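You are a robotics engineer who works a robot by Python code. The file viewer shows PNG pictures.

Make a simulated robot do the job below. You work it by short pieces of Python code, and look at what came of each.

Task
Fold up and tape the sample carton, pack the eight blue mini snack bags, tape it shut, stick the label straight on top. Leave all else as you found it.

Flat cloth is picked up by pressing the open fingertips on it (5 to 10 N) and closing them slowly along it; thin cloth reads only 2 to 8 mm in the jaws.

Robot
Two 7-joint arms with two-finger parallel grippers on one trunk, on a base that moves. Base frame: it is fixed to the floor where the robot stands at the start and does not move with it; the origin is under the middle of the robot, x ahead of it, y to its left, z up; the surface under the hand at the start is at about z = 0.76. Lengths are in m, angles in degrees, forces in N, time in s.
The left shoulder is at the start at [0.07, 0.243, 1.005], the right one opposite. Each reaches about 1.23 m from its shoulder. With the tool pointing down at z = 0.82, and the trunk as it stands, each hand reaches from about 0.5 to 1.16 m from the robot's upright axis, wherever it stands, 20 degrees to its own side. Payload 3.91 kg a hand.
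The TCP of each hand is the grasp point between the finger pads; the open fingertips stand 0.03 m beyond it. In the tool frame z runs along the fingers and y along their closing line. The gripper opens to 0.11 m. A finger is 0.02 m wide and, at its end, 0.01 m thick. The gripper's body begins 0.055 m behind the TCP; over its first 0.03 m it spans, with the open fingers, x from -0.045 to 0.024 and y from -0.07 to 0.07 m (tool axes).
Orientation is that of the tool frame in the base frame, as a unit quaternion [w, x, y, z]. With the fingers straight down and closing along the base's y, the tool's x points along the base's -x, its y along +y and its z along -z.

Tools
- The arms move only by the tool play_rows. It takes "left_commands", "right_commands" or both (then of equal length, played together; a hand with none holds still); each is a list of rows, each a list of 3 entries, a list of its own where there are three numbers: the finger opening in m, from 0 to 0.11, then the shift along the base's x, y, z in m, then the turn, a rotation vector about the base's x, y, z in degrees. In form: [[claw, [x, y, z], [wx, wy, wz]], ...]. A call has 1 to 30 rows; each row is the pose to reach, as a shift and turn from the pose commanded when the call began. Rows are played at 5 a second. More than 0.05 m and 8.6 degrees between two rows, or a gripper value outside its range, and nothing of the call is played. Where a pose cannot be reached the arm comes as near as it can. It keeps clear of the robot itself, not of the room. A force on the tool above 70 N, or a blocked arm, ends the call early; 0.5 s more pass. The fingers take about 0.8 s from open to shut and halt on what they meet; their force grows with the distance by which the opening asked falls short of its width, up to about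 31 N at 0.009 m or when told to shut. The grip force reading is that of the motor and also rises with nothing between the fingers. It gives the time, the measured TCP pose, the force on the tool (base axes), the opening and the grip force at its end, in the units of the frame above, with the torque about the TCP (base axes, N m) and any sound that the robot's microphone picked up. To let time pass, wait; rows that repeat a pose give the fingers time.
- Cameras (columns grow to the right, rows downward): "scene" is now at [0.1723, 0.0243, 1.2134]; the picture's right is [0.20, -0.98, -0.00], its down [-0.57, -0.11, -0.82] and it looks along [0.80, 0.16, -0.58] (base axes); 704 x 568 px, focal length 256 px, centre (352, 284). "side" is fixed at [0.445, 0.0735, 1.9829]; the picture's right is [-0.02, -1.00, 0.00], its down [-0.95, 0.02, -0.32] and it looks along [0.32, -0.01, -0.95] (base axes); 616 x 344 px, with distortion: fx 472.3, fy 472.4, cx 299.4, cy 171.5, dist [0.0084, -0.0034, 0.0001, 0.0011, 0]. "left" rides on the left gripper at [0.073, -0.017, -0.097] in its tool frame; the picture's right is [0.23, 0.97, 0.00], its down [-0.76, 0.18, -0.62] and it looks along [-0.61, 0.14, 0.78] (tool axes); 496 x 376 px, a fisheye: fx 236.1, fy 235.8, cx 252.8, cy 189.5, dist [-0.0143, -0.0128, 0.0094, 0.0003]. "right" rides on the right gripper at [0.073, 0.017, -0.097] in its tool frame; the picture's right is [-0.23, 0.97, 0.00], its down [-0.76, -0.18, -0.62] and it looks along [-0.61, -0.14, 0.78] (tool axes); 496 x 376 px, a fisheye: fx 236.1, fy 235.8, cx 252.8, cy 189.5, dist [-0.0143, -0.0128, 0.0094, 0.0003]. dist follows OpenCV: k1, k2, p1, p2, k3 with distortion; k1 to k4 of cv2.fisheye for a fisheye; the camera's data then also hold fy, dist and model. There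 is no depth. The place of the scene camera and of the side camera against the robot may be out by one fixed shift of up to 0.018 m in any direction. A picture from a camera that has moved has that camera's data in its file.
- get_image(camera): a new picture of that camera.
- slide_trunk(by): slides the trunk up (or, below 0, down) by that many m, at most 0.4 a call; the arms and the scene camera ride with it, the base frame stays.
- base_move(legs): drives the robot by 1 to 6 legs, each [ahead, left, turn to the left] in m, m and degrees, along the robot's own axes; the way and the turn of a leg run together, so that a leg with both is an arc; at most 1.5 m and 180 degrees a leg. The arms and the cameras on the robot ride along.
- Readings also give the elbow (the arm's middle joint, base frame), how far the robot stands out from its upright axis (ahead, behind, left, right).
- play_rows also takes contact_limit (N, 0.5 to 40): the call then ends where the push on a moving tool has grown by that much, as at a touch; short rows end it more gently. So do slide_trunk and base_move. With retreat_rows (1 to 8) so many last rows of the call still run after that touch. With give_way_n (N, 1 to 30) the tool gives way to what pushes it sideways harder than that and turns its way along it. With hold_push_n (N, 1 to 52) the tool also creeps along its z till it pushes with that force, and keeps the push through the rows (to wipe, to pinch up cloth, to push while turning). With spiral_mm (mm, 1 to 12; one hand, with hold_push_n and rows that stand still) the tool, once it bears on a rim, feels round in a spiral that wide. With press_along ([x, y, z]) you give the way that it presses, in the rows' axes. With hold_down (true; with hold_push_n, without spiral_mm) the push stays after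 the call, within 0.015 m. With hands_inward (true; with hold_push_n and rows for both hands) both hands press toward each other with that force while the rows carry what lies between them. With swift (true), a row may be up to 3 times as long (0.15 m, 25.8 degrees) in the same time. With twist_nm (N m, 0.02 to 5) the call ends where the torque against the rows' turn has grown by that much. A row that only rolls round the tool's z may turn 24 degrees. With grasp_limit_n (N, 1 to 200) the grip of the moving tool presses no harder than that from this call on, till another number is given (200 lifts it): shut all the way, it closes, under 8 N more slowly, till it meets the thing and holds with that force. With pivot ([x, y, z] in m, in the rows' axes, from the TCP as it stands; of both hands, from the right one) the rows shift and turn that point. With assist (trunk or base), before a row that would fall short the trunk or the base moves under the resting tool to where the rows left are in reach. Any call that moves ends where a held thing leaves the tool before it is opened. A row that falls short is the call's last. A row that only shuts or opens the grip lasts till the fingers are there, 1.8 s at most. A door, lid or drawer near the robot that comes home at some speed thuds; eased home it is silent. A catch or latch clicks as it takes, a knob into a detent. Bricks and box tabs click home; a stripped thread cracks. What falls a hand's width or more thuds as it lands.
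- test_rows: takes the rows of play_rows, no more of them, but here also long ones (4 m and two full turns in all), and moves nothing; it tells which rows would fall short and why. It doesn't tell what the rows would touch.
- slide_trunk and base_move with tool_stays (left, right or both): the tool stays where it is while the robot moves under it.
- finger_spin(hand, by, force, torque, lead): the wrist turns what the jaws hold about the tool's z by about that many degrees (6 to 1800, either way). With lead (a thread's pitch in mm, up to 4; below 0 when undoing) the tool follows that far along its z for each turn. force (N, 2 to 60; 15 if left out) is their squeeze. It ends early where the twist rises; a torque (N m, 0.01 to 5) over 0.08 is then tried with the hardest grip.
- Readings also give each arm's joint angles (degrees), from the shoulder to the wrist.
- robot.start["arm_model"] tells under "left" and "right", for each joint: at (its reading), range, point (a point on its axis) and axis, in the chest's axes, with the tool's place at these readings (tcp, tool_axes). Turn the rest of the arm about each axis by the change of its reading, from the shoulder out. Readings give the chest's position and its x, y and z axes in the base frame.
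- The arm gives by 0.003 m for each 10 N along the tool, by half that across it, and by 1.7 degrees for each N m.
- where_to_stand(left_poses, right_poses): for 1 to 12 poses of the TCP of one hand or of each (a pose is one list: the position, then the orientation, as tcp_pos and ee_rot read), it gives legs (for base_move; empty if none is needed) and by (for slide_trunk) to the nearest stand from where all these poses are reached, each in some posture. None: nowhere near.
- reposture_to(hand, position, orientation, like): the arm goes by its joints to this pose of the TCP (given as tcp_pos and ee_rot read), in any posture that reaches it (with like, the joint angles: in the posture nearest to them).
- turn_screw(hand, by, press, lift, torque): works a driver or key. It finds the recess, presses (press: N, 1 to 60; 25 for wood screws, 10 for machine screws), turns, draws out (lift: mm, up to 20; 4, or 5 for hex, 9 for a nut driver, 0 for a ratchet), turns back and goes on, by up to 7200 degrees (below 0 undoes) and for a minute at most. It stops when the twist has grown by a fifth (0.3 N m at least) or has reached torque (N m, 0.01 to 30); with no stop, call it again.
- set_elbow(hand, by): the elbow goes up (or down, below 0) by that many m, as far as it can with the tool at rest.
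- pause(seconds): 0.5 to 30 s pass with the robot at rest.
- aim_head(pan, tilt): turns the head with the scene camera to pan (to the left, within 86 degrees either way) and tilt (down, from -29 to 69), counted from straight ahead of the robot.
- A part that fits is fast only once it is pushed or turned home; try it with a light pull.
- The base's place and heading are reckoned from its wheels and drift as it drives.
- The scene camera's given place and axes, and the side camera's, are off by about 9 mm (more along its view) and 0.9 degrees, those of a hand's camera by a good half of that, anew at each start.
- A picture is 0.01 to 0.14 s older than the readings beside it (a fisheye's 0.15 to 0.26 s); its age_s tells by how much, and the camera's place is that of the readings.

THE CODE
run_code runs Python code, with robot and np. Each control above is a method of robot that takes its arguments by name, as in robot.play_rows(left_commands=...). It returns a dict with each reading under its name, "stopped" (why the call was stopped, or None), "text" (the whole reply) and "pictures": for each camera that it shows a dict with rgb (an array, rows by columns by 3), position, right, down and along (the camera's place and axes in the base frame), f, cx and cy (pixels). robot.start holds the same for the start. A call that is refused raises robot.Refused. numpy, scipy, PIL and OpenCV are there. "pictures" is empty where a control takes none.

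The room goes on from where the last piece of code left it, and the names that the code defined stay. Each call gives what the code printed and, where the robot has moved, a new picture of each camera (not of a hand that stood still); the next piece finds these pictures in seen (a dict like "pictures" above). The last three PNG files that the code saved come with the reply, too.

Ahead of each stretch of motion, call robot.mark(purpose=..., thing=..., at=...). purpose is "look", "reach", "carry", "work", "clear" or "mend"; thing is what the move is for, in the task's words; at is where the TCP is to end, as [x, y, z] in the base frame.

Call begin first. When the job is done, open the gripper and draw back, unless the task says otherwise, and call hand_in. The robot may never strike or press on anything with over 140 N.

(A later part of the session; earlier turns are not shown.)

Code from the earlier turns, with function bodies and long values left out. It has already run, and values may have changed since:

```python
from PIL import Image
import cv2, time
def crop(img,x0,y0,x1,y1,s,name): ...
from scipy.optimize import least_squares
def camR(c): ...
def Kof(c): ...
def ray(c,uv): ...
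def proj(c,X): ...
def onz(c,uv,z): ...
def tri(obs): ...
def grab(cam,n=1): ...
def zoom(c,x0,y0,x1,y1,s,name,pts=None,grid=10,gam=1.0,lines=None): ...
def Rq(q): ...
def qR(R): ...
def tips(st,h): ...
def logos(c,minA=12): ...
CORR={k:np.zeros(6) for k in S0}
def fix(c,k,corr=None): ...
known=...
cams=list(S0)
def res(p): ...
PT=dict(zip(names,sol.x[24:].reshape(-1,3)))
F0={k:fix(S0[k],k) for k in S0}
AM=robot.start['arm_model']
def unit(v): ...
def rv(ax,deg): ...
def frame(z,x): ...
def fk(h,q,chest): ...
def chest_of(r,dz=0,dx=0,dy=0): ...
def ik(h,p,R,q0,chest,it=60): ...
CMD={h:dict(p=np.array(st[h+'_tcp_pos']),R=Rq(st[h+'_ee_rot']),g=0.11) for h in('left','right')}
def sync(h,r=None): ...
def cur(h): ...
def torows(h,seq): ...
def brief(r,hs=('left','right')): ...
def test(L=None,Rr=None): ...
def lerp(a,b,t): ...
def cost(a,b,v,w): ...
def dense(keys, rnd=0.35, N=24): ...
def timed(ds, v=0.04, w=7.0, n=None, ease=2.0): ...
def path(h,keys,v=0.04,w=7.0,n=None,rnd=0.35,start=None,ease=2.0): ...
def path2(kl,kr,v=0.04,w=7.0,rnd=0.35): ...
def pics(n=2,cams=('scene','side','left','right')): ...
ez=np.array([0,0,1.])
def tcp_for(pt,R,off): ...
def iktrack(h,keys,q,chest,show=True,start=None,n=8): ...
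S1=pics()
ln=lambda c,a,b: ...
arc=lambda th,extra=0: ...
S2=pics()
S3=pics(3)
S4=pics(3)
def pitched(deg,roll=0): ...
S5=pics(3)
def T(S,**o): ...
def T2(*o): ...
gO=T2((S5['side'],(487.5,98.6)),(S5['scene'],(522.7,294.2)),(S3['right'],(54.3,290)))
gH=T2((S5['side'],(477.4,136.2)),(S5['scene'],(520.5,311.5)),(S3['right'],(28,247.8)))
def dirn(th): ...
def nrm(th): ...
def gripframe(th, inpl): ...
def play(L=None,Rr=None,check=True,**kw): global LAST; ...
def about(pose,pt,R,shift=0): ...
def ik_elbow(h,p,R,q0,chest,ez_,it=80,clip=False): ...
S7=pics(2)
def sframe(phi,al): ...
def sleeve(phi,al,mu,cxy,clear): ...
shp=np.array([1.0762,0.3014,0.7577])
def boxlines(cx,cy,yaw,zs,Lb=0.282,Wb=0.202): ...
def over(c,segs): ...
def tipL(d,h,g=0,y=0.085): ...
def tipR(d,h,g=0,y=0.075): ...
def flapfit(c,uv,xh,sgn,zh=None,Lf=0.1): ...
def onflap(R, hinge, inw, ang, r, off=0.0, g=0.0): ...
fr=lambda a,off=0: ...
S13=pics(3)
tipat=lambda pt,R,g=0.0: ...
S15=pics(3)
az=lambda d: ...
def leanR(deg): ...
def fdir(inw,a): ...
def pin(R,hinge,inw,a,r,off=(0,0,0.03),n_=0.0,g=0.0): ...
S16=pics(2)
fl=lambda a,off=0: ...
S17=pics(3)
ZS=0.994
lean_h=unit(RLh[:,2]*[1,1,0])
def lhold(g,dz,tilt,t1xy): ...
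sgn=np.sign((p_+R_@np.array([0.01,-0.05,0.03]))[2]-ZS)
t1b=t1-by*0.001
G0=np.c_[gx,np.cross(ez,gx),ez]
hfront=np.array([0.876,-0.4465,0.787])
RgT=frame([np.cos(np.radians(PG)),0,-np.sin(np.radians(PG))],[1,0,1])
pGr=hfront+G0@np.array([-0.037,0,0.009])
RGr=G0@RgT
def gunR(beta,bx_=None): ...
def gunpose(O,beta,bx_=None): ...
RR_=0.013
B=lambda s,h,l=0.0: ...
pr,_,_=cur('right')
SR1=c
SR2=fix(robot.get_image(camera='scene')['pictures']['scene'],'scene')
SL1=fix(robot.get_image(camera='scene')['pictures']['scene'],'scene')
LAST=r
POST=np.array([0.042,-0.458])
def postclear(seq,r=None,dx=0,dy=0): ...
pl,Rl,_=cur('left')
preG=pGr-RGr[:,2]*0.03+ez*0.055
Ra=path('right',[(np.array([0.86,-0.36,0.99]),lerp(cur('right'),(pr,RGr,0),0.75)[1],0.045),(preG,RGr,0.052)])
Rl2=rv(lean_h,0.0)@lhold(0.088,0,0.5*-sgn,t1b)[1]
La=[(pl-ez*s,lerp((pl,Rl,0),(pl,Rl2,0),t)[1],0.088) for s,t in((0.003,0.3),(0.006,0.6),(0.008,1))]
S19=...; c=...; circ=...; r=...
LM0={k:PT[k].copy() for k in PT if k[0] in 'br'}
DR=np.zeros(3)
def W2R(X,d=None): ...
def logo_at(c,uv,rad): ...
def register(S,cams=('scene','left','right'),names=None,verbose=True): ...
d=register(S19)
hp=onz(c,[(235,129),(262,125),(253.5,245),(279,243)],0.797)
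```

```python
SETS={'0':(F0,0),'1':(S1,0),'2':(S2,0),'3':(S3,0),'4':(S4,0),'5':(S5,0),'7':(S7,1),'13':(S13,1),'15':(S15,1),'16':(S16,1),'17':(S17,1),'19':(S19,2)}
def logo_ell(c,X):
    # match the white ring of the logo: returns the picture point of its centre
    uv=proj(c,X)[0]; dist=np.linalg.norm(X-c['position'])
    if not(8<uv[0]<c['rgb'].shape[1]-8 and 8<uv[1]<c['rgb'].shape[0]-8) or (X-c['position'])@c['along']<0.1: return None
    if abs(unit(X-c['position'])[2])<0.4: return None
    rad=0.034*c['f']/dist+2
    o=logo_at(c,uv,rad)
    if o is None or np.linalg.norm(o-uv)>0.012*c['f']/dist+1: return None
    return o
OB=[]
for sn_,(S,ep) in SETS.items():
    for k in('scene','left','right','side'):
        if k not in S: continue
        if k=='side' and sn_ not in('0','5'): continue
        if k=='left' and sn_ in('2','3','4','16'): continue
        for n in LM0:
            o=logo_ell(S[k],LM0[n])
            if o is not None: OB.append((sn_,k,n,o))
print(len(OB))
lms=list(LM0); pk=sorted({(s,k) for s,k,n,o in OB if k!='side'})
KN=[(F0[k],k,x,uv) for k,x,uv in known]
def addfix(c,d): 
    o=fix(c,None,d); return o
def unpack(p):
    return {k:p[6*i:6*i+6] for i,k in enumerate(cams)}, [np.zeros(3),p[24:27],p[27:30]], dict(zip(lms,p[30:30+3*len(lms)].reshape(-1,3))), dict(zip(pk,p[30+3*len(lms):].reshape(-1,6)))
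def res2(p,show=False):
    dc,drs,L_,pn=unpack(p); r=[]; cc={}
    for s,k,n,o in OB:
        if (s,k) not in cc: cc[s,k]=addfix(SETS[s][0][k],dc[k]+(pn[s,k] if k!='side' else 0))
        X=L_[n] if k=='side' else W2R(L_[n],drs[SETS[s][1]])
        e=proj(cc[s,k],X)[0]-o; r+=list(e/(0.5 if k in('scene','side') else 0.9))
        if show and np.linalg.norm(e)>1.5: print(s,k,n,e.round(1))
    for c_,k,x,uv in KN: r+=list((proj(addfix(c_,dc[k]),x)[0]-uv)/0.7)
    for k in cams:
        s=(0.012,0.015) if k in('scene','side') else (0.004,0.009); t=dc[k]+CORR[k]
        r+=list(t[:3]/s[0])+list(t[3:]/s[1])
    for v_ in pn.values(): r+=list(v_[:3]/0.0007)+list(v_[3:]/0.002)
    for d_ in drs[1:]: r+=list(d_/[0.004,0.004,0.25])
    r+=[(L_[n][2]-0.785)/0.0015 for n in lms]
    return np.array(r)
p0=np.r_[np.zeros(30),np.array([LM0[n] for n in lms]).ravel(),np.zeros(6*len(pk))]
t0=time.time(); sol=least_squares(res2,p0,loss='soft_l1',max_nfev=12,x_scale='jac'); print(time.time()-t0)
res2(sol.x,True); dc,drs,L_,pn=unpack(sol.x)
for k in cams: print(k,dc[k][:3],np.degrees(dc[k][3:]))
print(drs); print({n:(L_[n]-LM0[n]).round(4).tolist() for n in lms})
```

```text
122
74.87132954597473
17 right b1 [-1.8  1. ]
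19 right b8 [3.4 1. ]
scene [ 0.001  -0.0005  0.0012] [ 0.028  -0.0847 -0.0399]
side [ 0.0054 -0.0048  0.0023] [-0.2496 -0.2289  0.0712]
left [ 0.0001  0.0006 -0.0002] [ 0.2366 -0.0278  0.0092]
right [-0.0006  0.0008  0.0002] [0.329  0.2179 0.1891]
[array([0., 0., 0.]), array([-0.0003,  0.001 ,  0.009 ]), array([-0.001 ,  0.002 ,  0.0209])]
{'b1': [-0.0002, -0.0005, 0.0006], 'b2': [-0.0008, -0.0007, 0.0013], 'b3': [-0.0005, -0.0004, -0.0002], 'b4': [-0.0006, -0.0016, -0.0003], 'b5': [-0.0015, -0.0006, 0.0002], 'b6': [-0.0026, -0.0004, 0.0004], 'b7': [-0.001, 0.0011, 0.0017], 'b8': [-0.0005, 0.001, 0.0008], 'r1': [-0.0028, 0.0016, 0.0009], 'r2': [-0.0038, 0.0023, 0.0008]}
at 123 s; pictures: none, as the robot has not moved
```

```python
DC=dc; LM0=L_; DR=drs[2].copy()
def refix(c,k,dr=None):
    o=addfix(c,DC[k])
    if k=='side':
        d=DR if dr is None else dr; Rz=rv(ez,d[2]); o['position']=W2R(o['position'],d)
        for a in('right','down','along'): o[a]=Rz@o[a]
    return o
_pics=pics
def pics(n=2,cams=('scene','side','left','right')): return {k:refix(c,k) for k,c in _pics(n,cams).items()}
S=pics(3); S20=S; c=S['right']
print('hub',onz(c,[(204,67.5)],0.8165)[0],onz(S['side'],[(477.4,136.2)],0.8165)[0]); gH2=T(S,right=(204,67.5),side=(477.4,136.2))
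print('roller',onz(S['side'],[(487.5,98.6)],0.8128)[0])
hp=onz(c,[(235,129),(262,125),(253.5,245),(279,243)],0.797); print(hp)
print(onz(S['side'],[(488.3,158),(494.8,157),(509.5,202),(502.3,204)],0.802))
zoom(S['side'],230,105,375,275,6,'a.png',gam=0.7)
zoom(S['scene'],225,245,350,400,6,'b.png',gam=0.7)
zoom(S['left'],60,0,496,240,3,'c.png',gam=0.6,grid=20)
```

```text
hub [ 0.9274 -0.4057  0.8165] [ 0.9298 -0.4078  0.8165]
[ 0.9276 -0.4065  0.8185] [1.4, 0.5]
roller [ 1.0422 -0.4527  0.8128]
[[ 0.8725 -0.4285  0.797 ]
 [ 0.8744 -0.4521  0.797 ]
 [ 0.7715 -0.4413  0.797 ]
 [ 0.7732 -0.4634  0.797 ]]
[[ 0.8727 -0.4337  0.802 ]
 [ 0.8751 -0.4513  0.802 ]
 [ 0.7512 -0.4699  0.802 ]
 [ 0.7463 -0.4507  0.802 ]]
at 123 s; pictures: a.png, b.png, c.png
```

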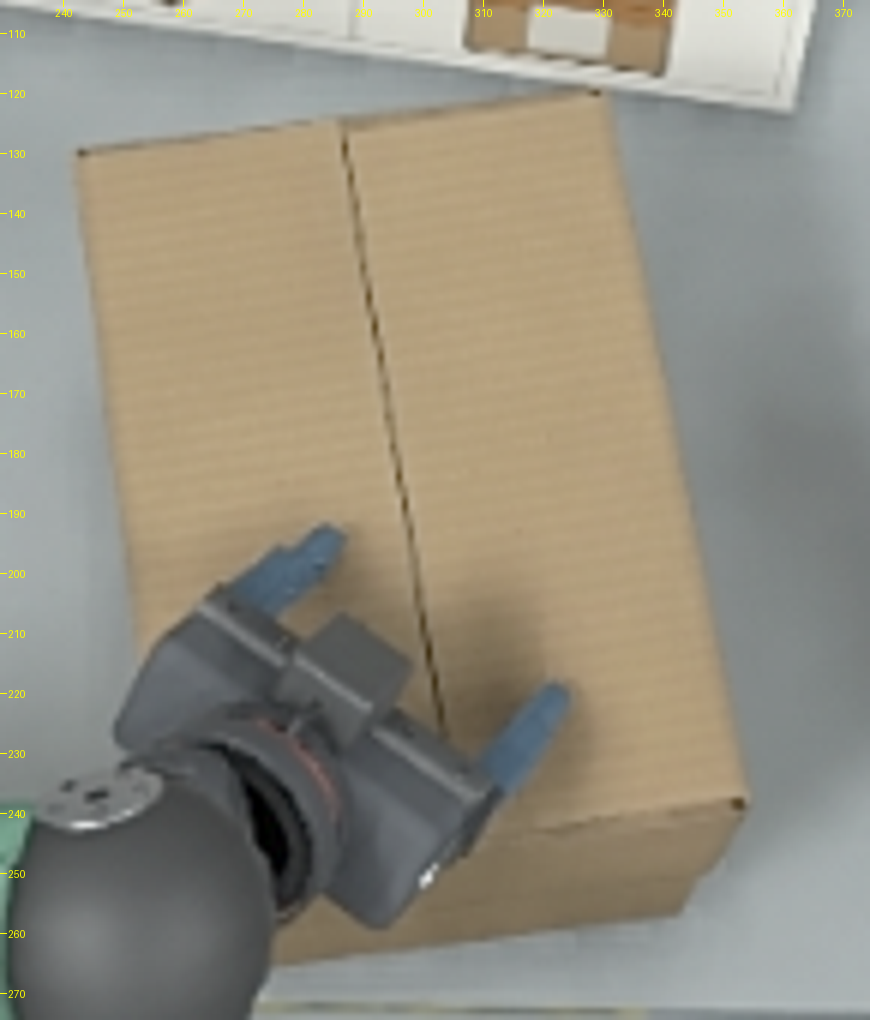

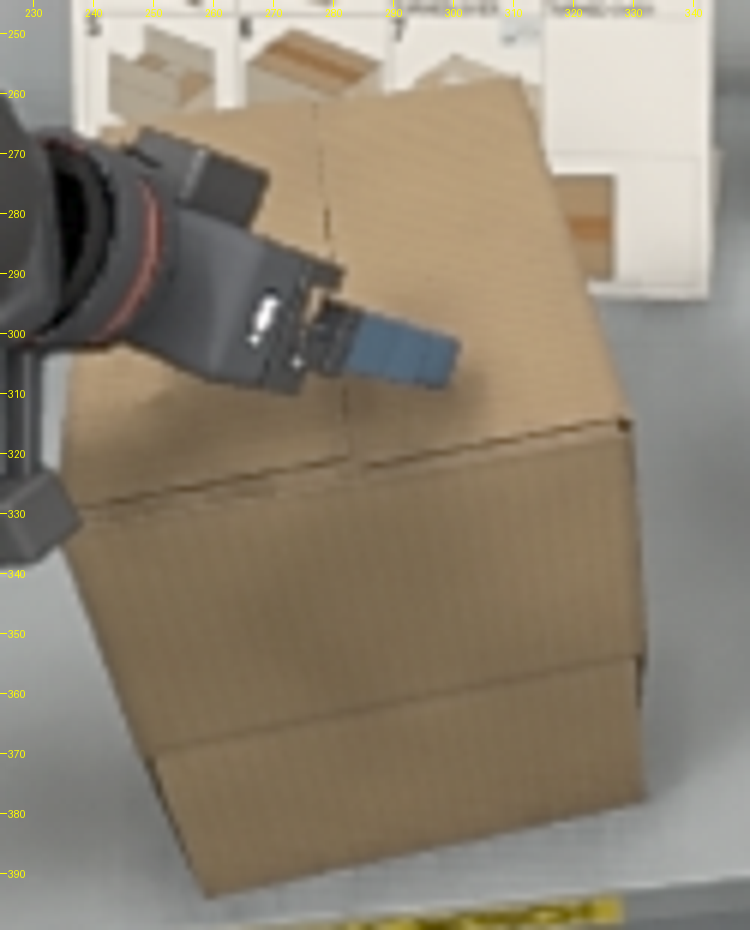

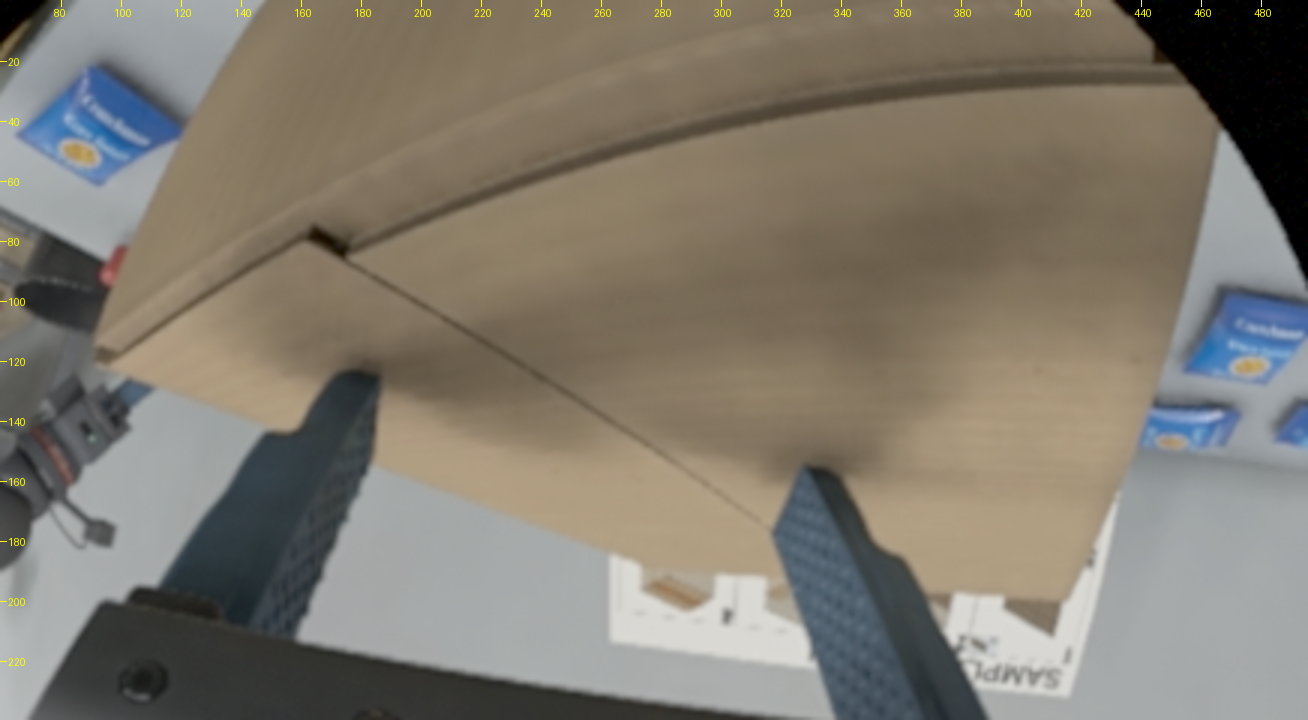

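```python
gx=np.array([np.cos(np.radians(7.2)),np.sin(np.radians(7.2)),0]); G0=np.c_[gx,np.cross(ez,gx),ez]
hfront=np.array([0.8735,-0.4412,0.787]); Oc=np.array([1.0414,-0.4517,0.787])
pGr=hfront+G0@np.array([-0.037,0,0.009]); RGr=G0@RgT; tcpG=G0.T@(pGr-Oc); print(pGr,tcpG)
S=S20
cnr=T(S,side=(354,238.3),scene=(330,314.5)); cfr=T(S,side=(330.5,119.3),scene=(311,257)); cfl=T(S,side=(241.8,129.5),left=(415,199.5))
sm=onz(S['side'],[(286.8,127),(303,225)],ZS); print(sm,az(sm[0]-sm[1]))
print(T(S,scene=(283,321),left=(175,85)),onz(S['scene'],[(283,321),(277.3,261.7)],ZS))
robot.mark(purpose='reach',thing='tape gun',at=[float(x) for x in pGr])
Ra=path('right',[(pGr-RGr[:,2]*0.02+ez*0.02,RGr,0.048),(pGr,RGr,0.045)],v=0.018); print(postclear(Ra))
r=play(None,Ra+[(pGr,RGr,0.0)]*2)
S21=pics(3,('right','side'))
zoom(S21['right'],60,0,440,280,3.2,'a.png',gam=0.7,grid=20)
```

```text
[ 0.8368 -0.4458  0.796 ] [-0.2023  0.0315  0.009 ]
[ 0.6314 -0.0457  0.9877] [0.9, 0.9]
[ 0.9094 -0.0073  0.9866] [0.7, 0.5]
[0.8865 0.1965 0.9912] [0.8, 1.3]
[[0.8888 0.0953 0.994 ]
 [0.6608 0.0637 0.994 ]] 7.883006895539027
[0.6262 0.0564 0.9898] [0.9, 4.5]
[0.6262 0.0564 0.9898] [[0.6187 0.055  0.994 ]
 [0.8823 0.0908 0.994 ]]
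0.112
t 125.0 stopped: None
  right p [0.8374, -0.4426, 0.7951] err mm [ 0.6  3.2 -0.9] [-0.1  0.1  0.2] F [-0.7, -1.2, -0.1] T [-0.03, 0.05, -0.01] gap 0.0217 gf 30.6 
     q [62.7, 65.1, -80.2, 101.4, -128.5, 46.7, 41.3] elb [0.3053, -0.7187, 1.0714]
  >> right joints allow a turn about the tool's z of: [140.0, -240.0] | stops so far: 1
at 125 s; pictures: scene, right, side, a.png
```

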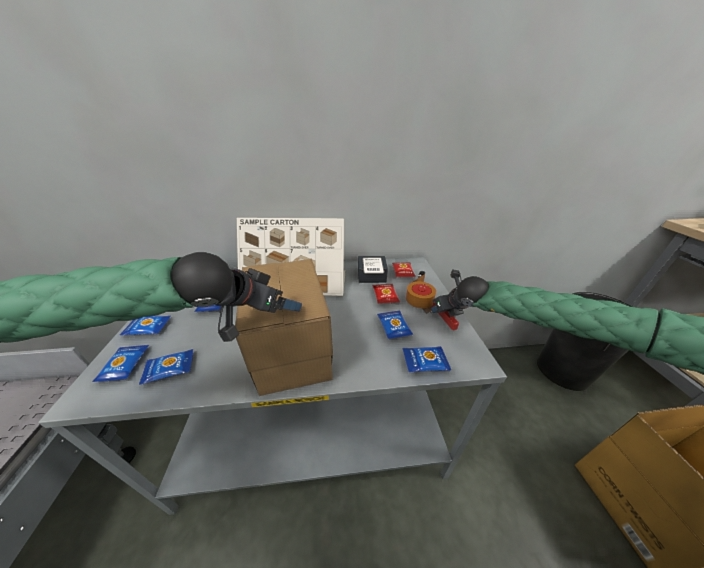

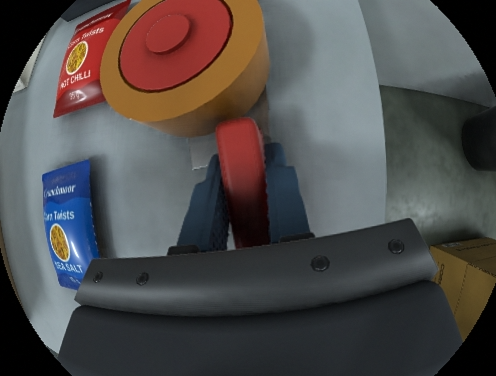

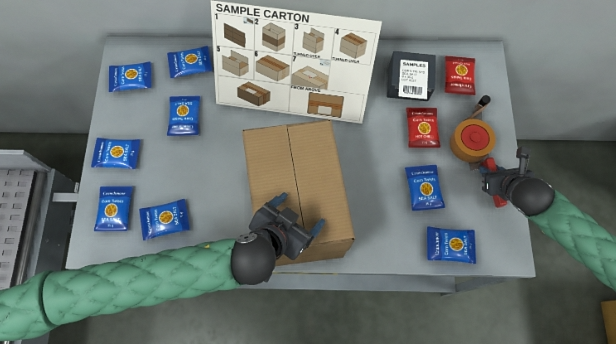

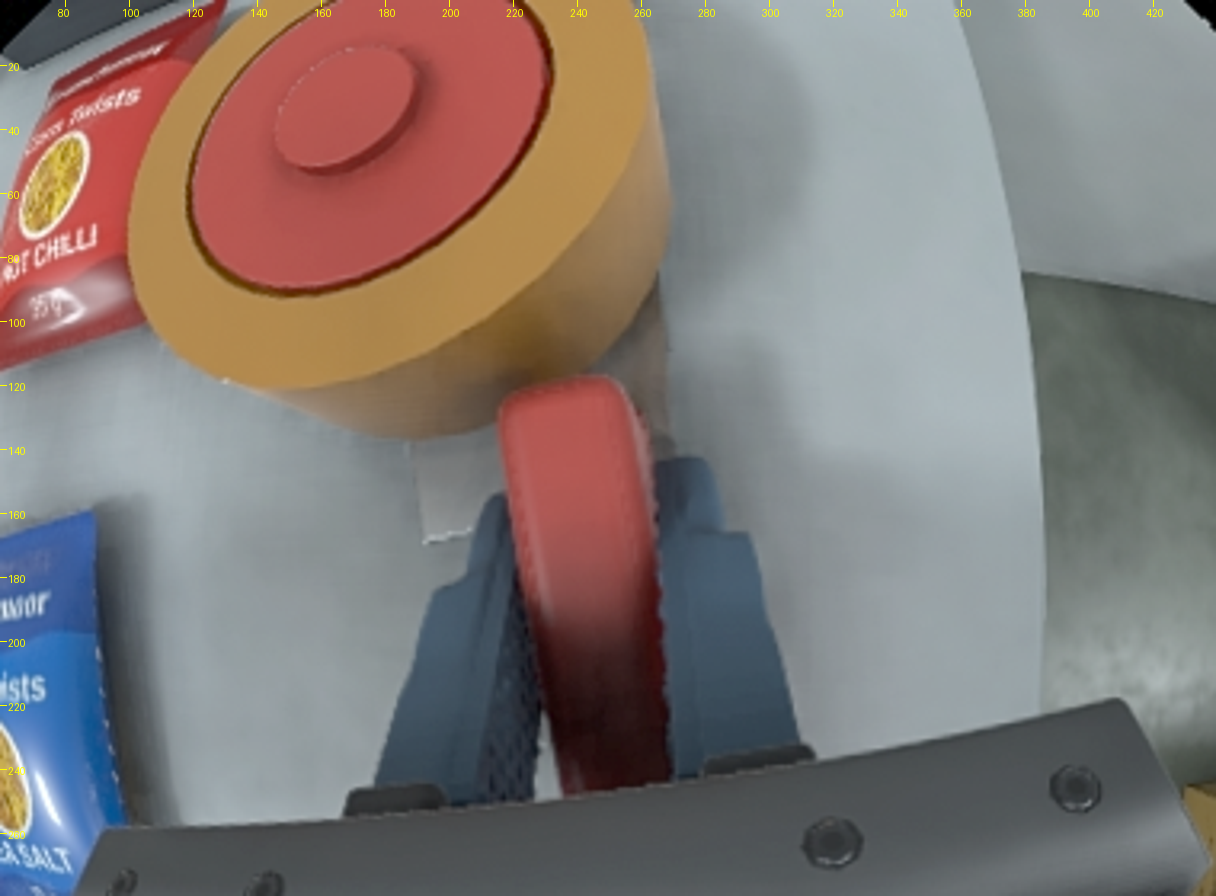

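```python
zoom(S21['side'],465,88,500,125,20,'a.png',grid=5,gam=0.7)
def darkcen(c,x0,y0,x1,y1): 
    return None
bx=np.array([np.cos(np.radians(7.9)),np.sin(np.radians(7.9)),0]); by=np.cross(ez,bx); Rb=np.c_[bx,by,ez]
oN=np.array([0.6185,0.0567,ZS]); LB=0.284
GP=[]
for z in(-0.029,0.029):
    GP+=circ([-0.1057,0.0602,z],0.056)[::3]+circ([0,0,z],0.013)[::8]+[[-0.011,0.024,z]]
for a in np.linspace(-0.295,-0.165,6):
    GP+=[[a,0.0315+b,z] for b in(-0.012,0.012) for z in(-0.017,0.017)]
GP+=[[a,b,-0.029] for a in np.linspace(-0.19,0,8) for b in(-0.005,0.03)]
GP=np.array(GP)
def gunpts(pose):
    p,R,_=pose; G=R@RgT.T; O=p-G@tcpG; return O+GP@G.T,O
def boxdist(X,H=0.236):
    q=(X-oN)@Rb; d=np.c_[np.maximum(-q[:,0],q[:,0]-LB),np.abs(q[:,1])-0.103,np.maximum(q[:,2],-H-q[:,2])]
    return (np.linalg.norm(np.maximum(d,0),axis=1)+np.minimum(d.max(1),0)).min()
def sheetdist(X):
    o=np.array([1.221,0.2749,1.0212]); a=np.array([1.1515,-0.139,1.0219])-o; b=shp-o
    s=np.clip((X-o)@a/(a@a),0,1); t=np.clip((X-o)@b/(b@b),0,1); return np.linalg.norm(X-(o+s[:,None]*a+t[:,None]*b),axis=1).min()
def chk(seq,H=0.236): 
    P_=[gunpts(s)[0] for s in seq]; return 'box',round(min(boxdist(x,H) for x in P_),3),'sheet',round(min(sheetdist(x) for x in P_),3),'minz',round(min(x[:,2].min() for x in P_),3),'post',postclear(seq)
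k=[(pGr+[-0.005,0,0.10],RGr,0),gunpose(B(LB+0.045,-0.02,-0.24),75),gunpose(B(LB+0.04,-0.045,-0.05),100),gunpose(B(LB+0.032,-0.05,0),100)]
k[1]=(k[1][0],lerp(k[0],k[2],0.7)[1],0)
Ra=path('right',k,v=0.035,w=6.5); print(len(Ra),chk(Ra)); test(None,Ra)
print([np.round(gunpts(s)[1],2).tolist() for s in Ra])
```

```text
26 ('box', np.float64(0.019), 'sheet', np.float64(0.088), 'minz', np.float64(0.769), 'post', np.float64(0.117))
every row is in reach
[[1.04, -0.45, 0.8], [1.04, -0.45, 0.82], [1.04, -0.45, 0.85], [1.04, -0.45, 0.88], [1.05, -0.44, 0.89], [1.05, -0.43, 0.9], [1.05, -0.42, 0.9], [1.05, -0.4, 0.91], [1.05, -0.39, 0.91], [1.05, -0.37, 0.92], [1.04, -0.36, 0.92], [1.04, -0.34, 0.93], [1.03, -0.32, 0.94], [1.02, -0.3, 0.94], [1.01, -0.27, 0.95], [1.0, -0.24, 0.96], [1.0, -0.21, 0.96], [0.99, -0.18, 0.97], [0.98, -0.14, 0.97], [0.97, -0.1, 0.96], [0.96, -0.06, 0.96], [0.95, -0.02, 0.95], [0.95, 0.03, 0.95], [0.94, 0.07, 0.95], [0.93, 0.09, 0.95], [0.93, 0.1, 0.94]]
at 125 s; pictures: scene, side, a.png
```

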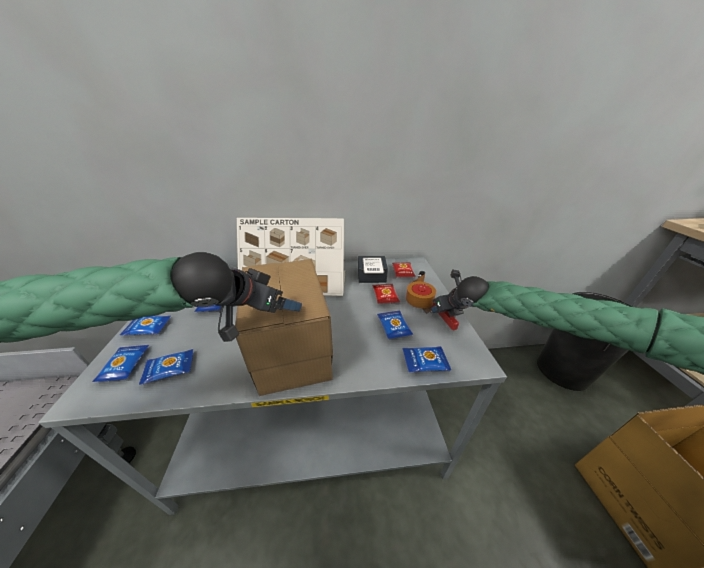

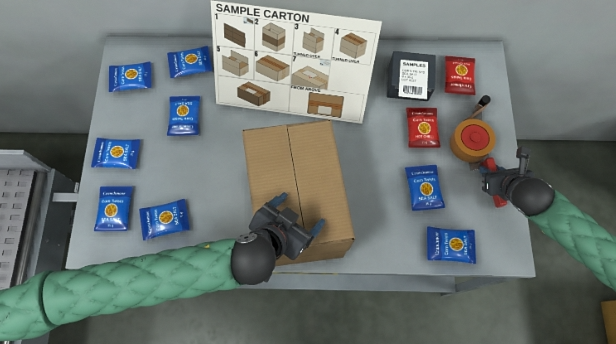

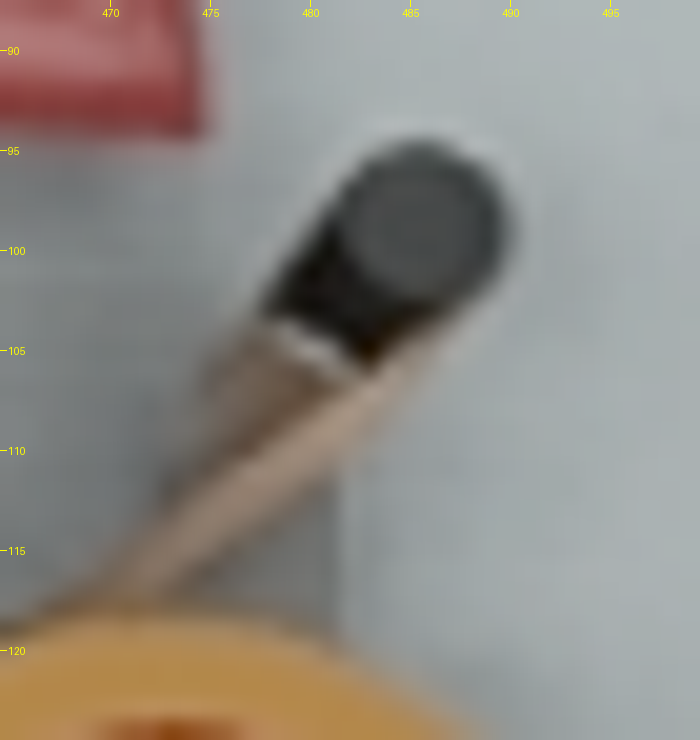

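```python
Oc2=onz(S21['side'],[(485.3,98.7)],0.8128)[0]+[-0.0008,0.001,0]; Oc2[2]=0.787
tcpG=G0.T@(np.array(LAST['right_tcp_pos'])-Oc2); print(tcpG)
k=[(pGr+[-0.005,0,0.10],RGr,0),gunpose(B(LB+0.045,-0.02,-0.24),75),gunpose(B(LB+0.042,-0.045,-0.05),100),gunpose(B(LB+0.034,-0.05,0),100)]
k[1]=(k[1][0],lerp(k[0],k[2],0.7)[1],0)
Ra=path('right',k,v=0.035,w=6.5); print(chk(Ra))
robot.mark(purpose='carry',thing='tape gun',at=[float(x) for x in Ra[-1][0]])
r=play(None,Ra)
S22=pics(3)
def gunlines(c,r=None):
    r=r or LAST; p=np.array(r['right_tcp_pos']);R=Rq(r['right_ee_rot']); G=R@RgT.T; O=p-G@tcpG; w=lambda X:O+np.array(X)@G.T
    out=[proj(c,w(circ([0,0,z],0.013))) for z in(-0.026,0.026)]+[proj(c,w(circ([-0.1057,0.0602,z],0.055))) for z in(-0.024,0.024)]
    out+=[proj(c,w([[-0.011,0.024,-0.025],[-0.011,0.024,0.025]]))]
    return out
def seam(c): return [ln(c,B(0,0),B(LB,0)),ln(c,B(LB,0,-0.102),B(LB,0,0.102)),ln(c,B(0,0,-0.102),B(0,0,0.102))]
zoom(S22['side'],230,20,400,170,6,'a.png',gam=0.7,lines=gunlines(S22['side'])+seam(S22['side']))
zoom(S22['scene'],225,150,375,300,6,'b.png',gam=0.7,lines=gunlines(S22['scene'])+seam(S22['scene']))
zoom(S22['right'],0,0,496,376,2,'c.png',gam=0.7,grid=20,lines=gunlines(S22['right'])+seam(S22['right']))
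```

```text
[-0.2018  0.0285  0.0081]
('box', np.float64(0.021), 'sheet', np.float64(0.087), 'minz', np.float64(0.77), 'post', np.float64(0.117))
t 131.3 stopped: None
  right p [0.9955, 0.1031, 1.1405] err mm [-1.7  2.   2.7] [ 0.  -0.5 -0. ] F [-0.2, 0.0, -3.7] T [-0.03, 0.05, -0.03] gap 0.0217 gf 31.1 
     q [84.3, 9.9, -63.6, 50.1, -62.2, 82.9, 126.4] elb [0.6095, -0.304, 1.1454]
  >> right joints allow a turn about the tool's z of: [50.0, -300.0] | stops so far: 1
at 131 s; pictures: scene, right, side, a.png, b.png, c.png
```

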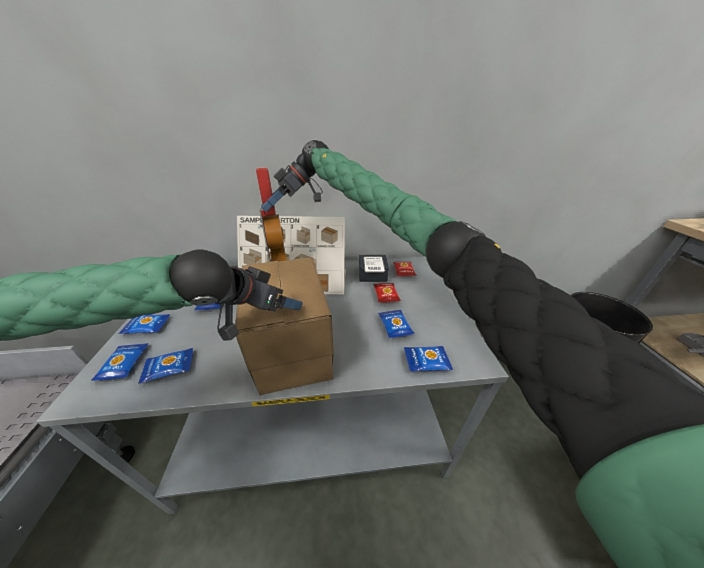

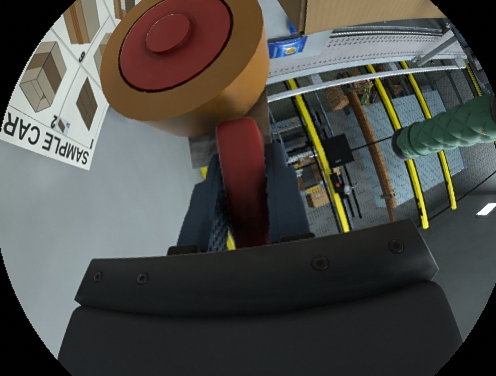

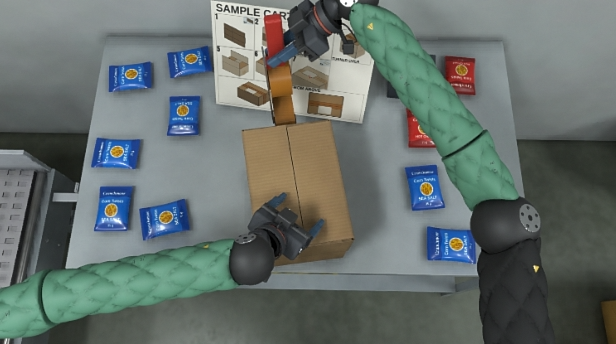

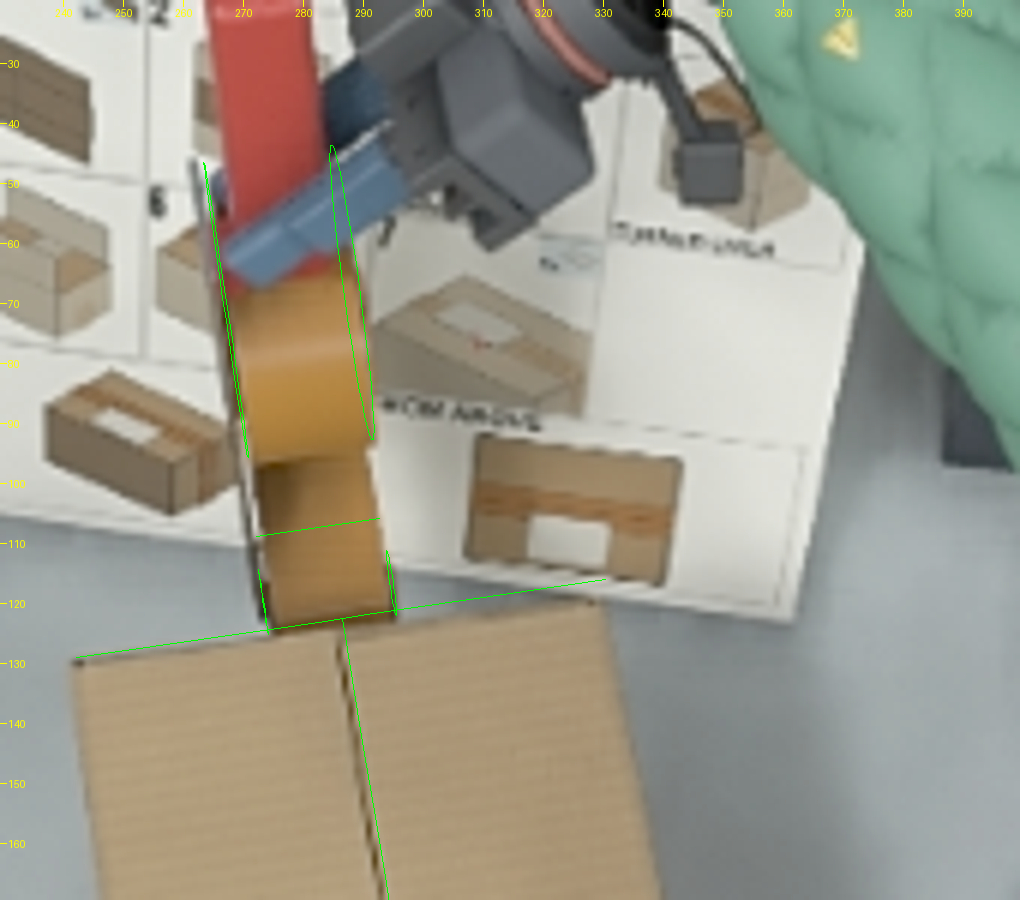

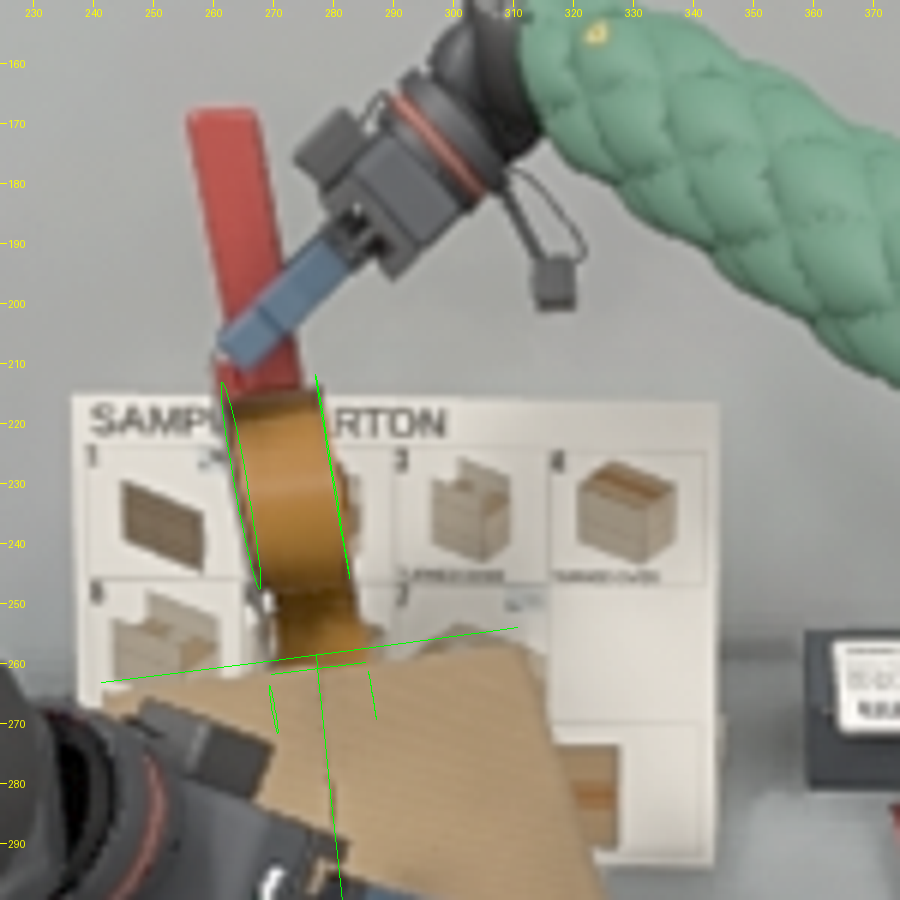

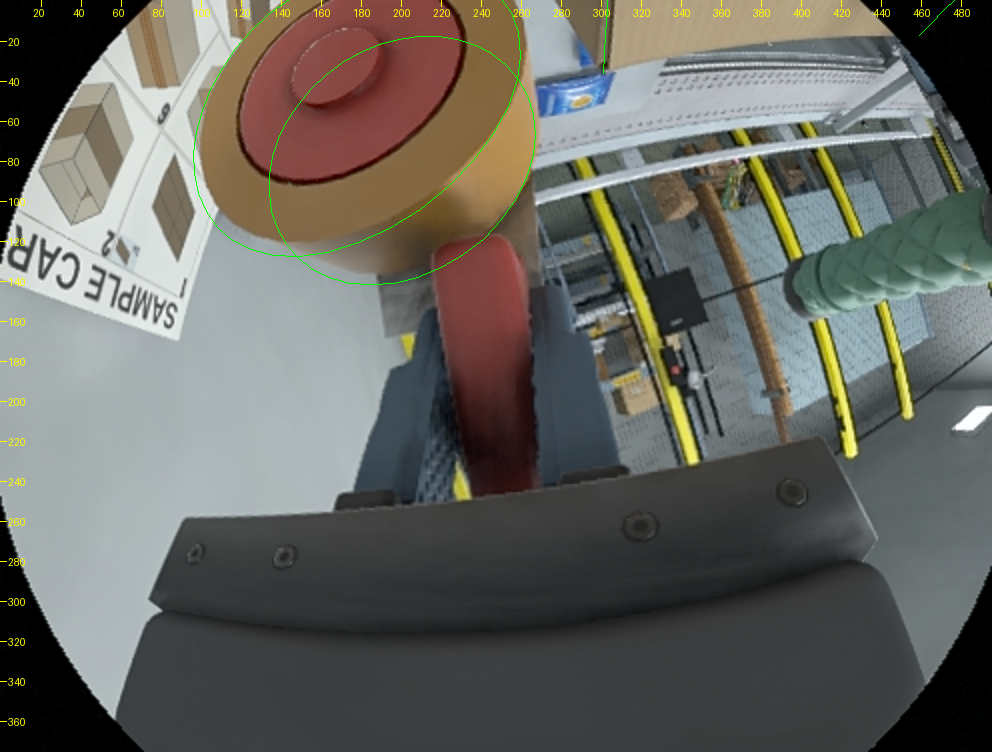

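```python
LB=0.282
robot.mark(purpose='work',thing='tape along the bottom seam',at=[float(x) for x in gunpose(B(LB+RR_,-0.05,0),100)[0]])
Ra=[gunpose(B(LB+RR_+s,-0.05,0),100) for s in np.r_[0.019,0.014,0.010,np.arange(0.007,-0.0101,-0.002)]]
r=play(None,Ra,contact_limit=3.5)
def rollerpos(r=None):
    r=r or LAST; p=np.array(r['right_tcp_pos']);R=Rq(r['right_ee_rot']); G=R@RgT.T; O=p-G@tcpG; return (O-oN)@Rb, np.degrees(np.arctan2(-G[2,0],G[:,0]@bx))
print(rollerpos()); brief(r,['left'])
```

```text
t 133.6 stopped: stopped in row 9 (right hand): the force on the tool changed by as much as was asked; the commanded pose now lies on the row's line, as far along as the tool got
  right p [0.9736, 0.0998, 1.1379] err mm [8.1 3.1 0.1] [ 0.  -1.1 -0.3] F [1.8, -0.2, -4.3] T [-0.03, -0.29, -0.06] gap 0.0217 gf 31.7 
     q [83.0, 12.9, -63.7, 57.1, -62.7, 80.4, 129.2] elb [0.6055, -0.3328, 1.1339]
  >> right joints allow a turn about the tool's z of: [50.0, -300.0] | heard: rip | stops so far: 1 | stopped in row 9 (right hand): the force on the tool changed by as much as was asked; the commanded pose now lies on the row's line, as far along as the tool got
(array([ 0.2982,  0.0019, -0.0511]), np.float64(98.92242293396254))
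t 133.6 stopped: stopped in row 9 (right hand): the force on the tool changed by as much as was asked; the commanded pose now lies on the row's line, as far along as the tool got
  left p [0.6767, 0.0768, 1.0218] err mm [-0.9  0.2  5.4] [-0.9 -0.5 -0.3] F [-0.5, 0.0, 5.4] T [-0.03, -0.07, -0.01] gap 0.0877 gf 0.0 
     q [86.2, 51.7, -88.2, 132.3, 51.7, -59.0, 53.2] elb [0.4357, 0.6444, 1.1581]
  >> right joints allow a turn about the tool's z of: [50.0, -300.0] | heard: rip | stops so far: 1 | stopped in row 9 (right hand): the force on the tool changed by as much as was asked; the commanded pose now lies on the row's line, as far along as the tool got
at 134 s; pictures: scene, right, side
```

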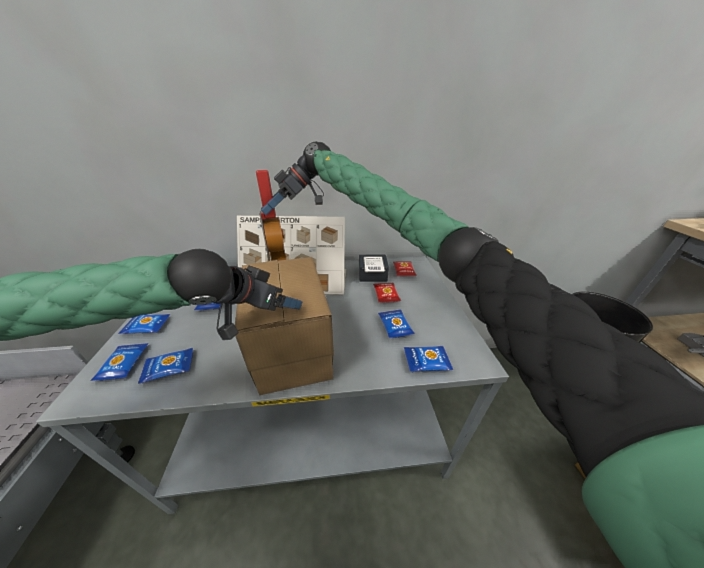

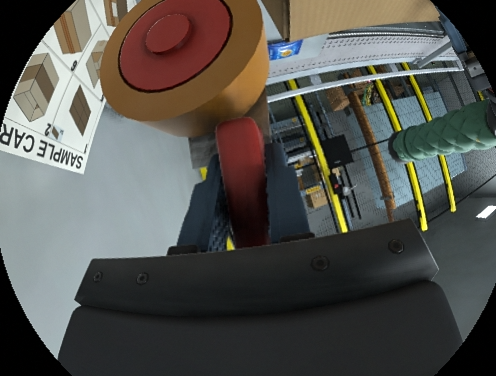

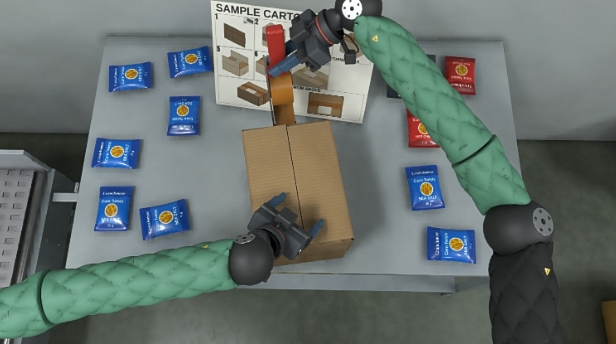

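```python
CMD['right']['p'],CMD['right']['R'],_=gunpose(B(LB+RR_-0.0006,-0.05,0),100)
sync('left')
r=play([cur('left')]*5,None,hold_push_n=16,press_along=[0,0,-1],hold_down=True)
Ra=[gunpose(B(0.2915,-0.05,0),100),gunpose(B(0.2905,-0.048,0),100)]+[gunpose(B(0.2905,h,0),100) for h in(-0.044,-0.038,-0.031,-0.024,-0.017,-0.012)]
r=play(None,Ra); print(rollerpos()); brief(r,['left'])
S23=pics(2)
zoom(S23['side'],230,40,400,170,6,'a.png',gam=0.7,lines=seam(S23['side']))
zoom(S23['scene'],225,170,375,400,4.5,'b.png',gam=0.7,lines=seam(S23['scene']))
```

```text
t 134.8 stopped: None
  left p [0.6772, 0.0785, 1.021] err mm [ 0.5  1.7 -0.8] [-0.3 -0.3 -0.2] F [-0.2, 0.1, 14.4] T [-0.15, -0.16, -0.01] gap 0.0877 gf 0.1 
     q [85.7, 51.8, -88.2, 132.4, 50.8, -58.8, 53.3] elb [0.4351, 0.648, 1.1553]
  >> left joints allow a turn about the tool's z of: [270.0, -190.0] | stops so far: 1
t 136.8 stopped: None
  right p [0.9737, 0.0992, 1.1762] err mm [3.8 1.9 0.4] [ 0.1 -1.5 -0.1] F [4.7, 0.3, -4.5] T [0.08, -0.94, -0.09] gap 0.0218 gf 30.6 
     q [85.3, 12.6, -63.3, 56.6, -62.0, 81.7, 130.3] elb [0.6055, -0.3286, 1.152]
  >> right joints allow a turn about the tool's z of: [70.0, -300.0] | heard: rip | stops so far: 1
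(array([ 0.2997,  0.0011, -0.0132]), np.float64(98.48922753055491))
t 136.8 stopped: None
  left p [0.6772, 0.0786, 1.021] err mm [ 0.5  1.8 -0.8] [-0.3 -0.3 -0.2] F [0.5, 0.4, 15.5] T [-0.14, -0.15, -0.03] gap 0.0877 gf 0.1 
     q [85.7, 51.8, -88.2, 132.4, 50.8, -58.8, 53.4] elb [0.4351, 0.648, 1.1553]
  >> right joints allow a turn about the tool's z of: [70.0, -300.0] | heard: rip | stops so far: 1
at 137 s; pictures: scene, right, side, a.png, b.png
```

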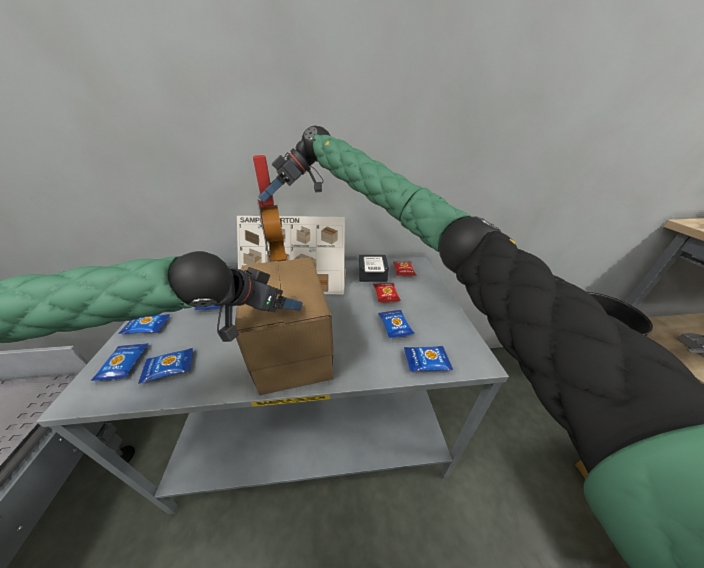

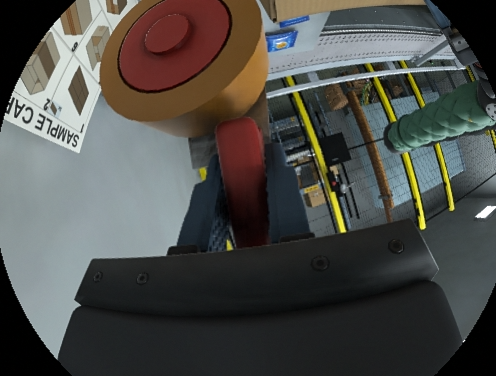

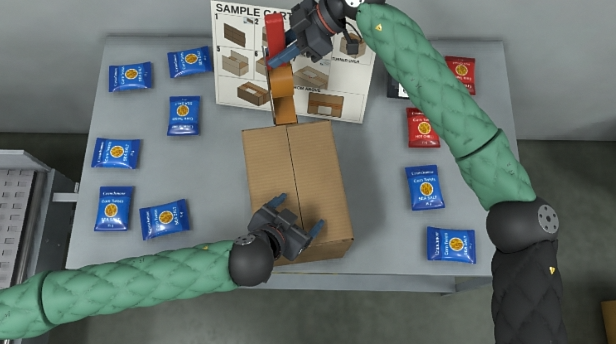

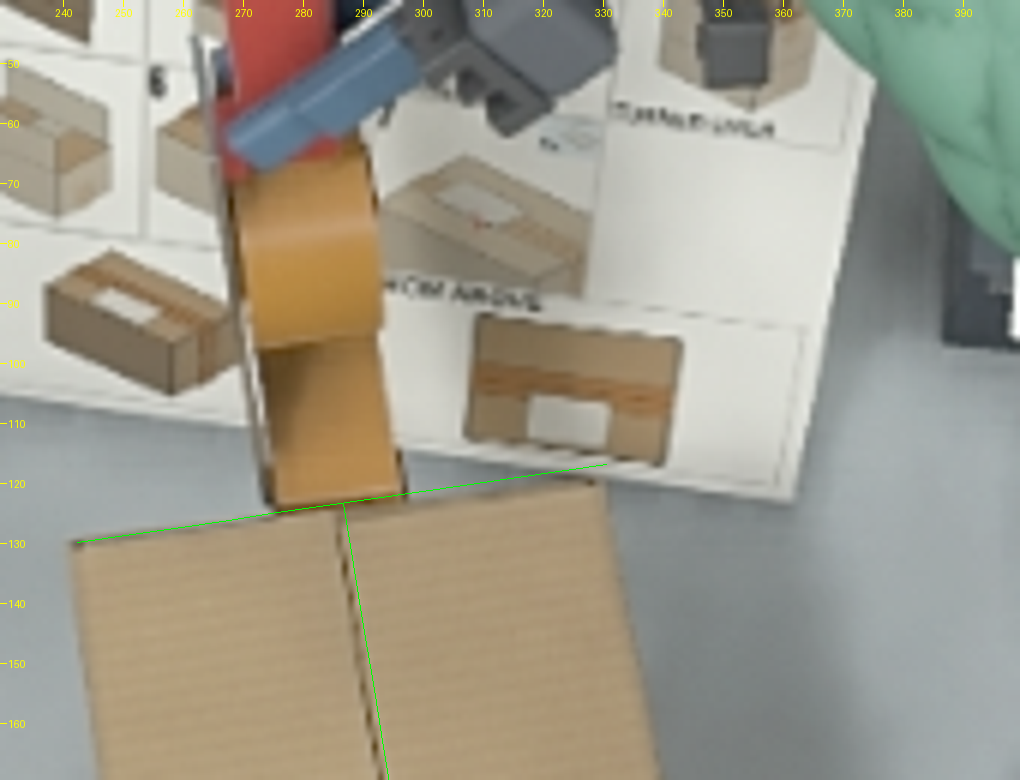

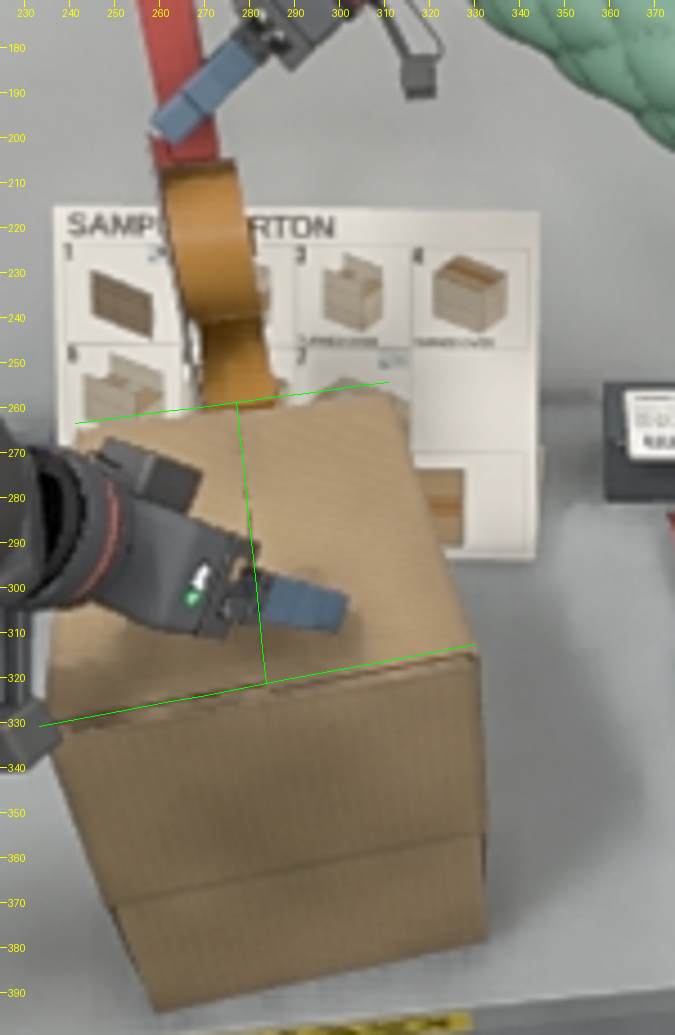

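```python
seq=[(0.2905,-0.006,100),(0.290,0.0,99),(0.2885,0.005,98),(0.2855,0.009,96),(0.281,0.011,94),(0.275,0.0115,92),(0.267,0.0115,90),(0.257,0.0115,88),(0.247,0.0115,86),(0.240,0.0115,85)]
Ra=[gunpose(B(s,h,0.0005),b) for s,h,b in seq]
r=play(None,Ra); print(rollerpos()); brief(r,['left'])
S24=pics(2)
zoom(S24['side'],230,40,400,170,6,'a.png',gam=0.7,lines=seam(S24['side'])[:1])
zoom(S24['left'],200,100,496,260,4,'b.png',gam=0.6)
```

```text
t 139.2 stopped: None
  right p [0.8701, 0.0862, 1.2098] err mm [2.1 2.6 0.7] [-0.   0.3 -0.1] F [-0.1, 0.7, -4.8] T [-0.06, 0.13, 0.01] gap 0.0217 gf 31.1 
     q [83.5, 23.6, -63.0, 83.1, -68.0, 69.8, 136.6] elb [0.582, -0.4304, 1.1404]
  >> right joints allow a turn about the tool's z of: [40.0, -310.0] | heard: rip | stops so far: 1
(array([0.2414, 0.0029, 0.0123]), np.float64(85.28502023314475))
t 139.2 stopped: None
  left p [0.6776, 0.0783, 1.021] err mm [ 0.9  1.5 -0.8] [-0.3 -0.3 -0.2] F [-1.0, 0.2, 14.8] T [-0.2, -0.14, -0.05] gap 0.0877 gf 0.0 
     q [85.7, 51.8, -88.2, 132.2, 50.9, -58.6, 53.2] elb [0.4351, 0.648, 1.1553]
  >> right joints allow a turn about the tool's z of: [40.0, -310.0] | heard: rip | stops so far: 1
at 139 s; pictures: scene, right, side, a.png, b.png
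```

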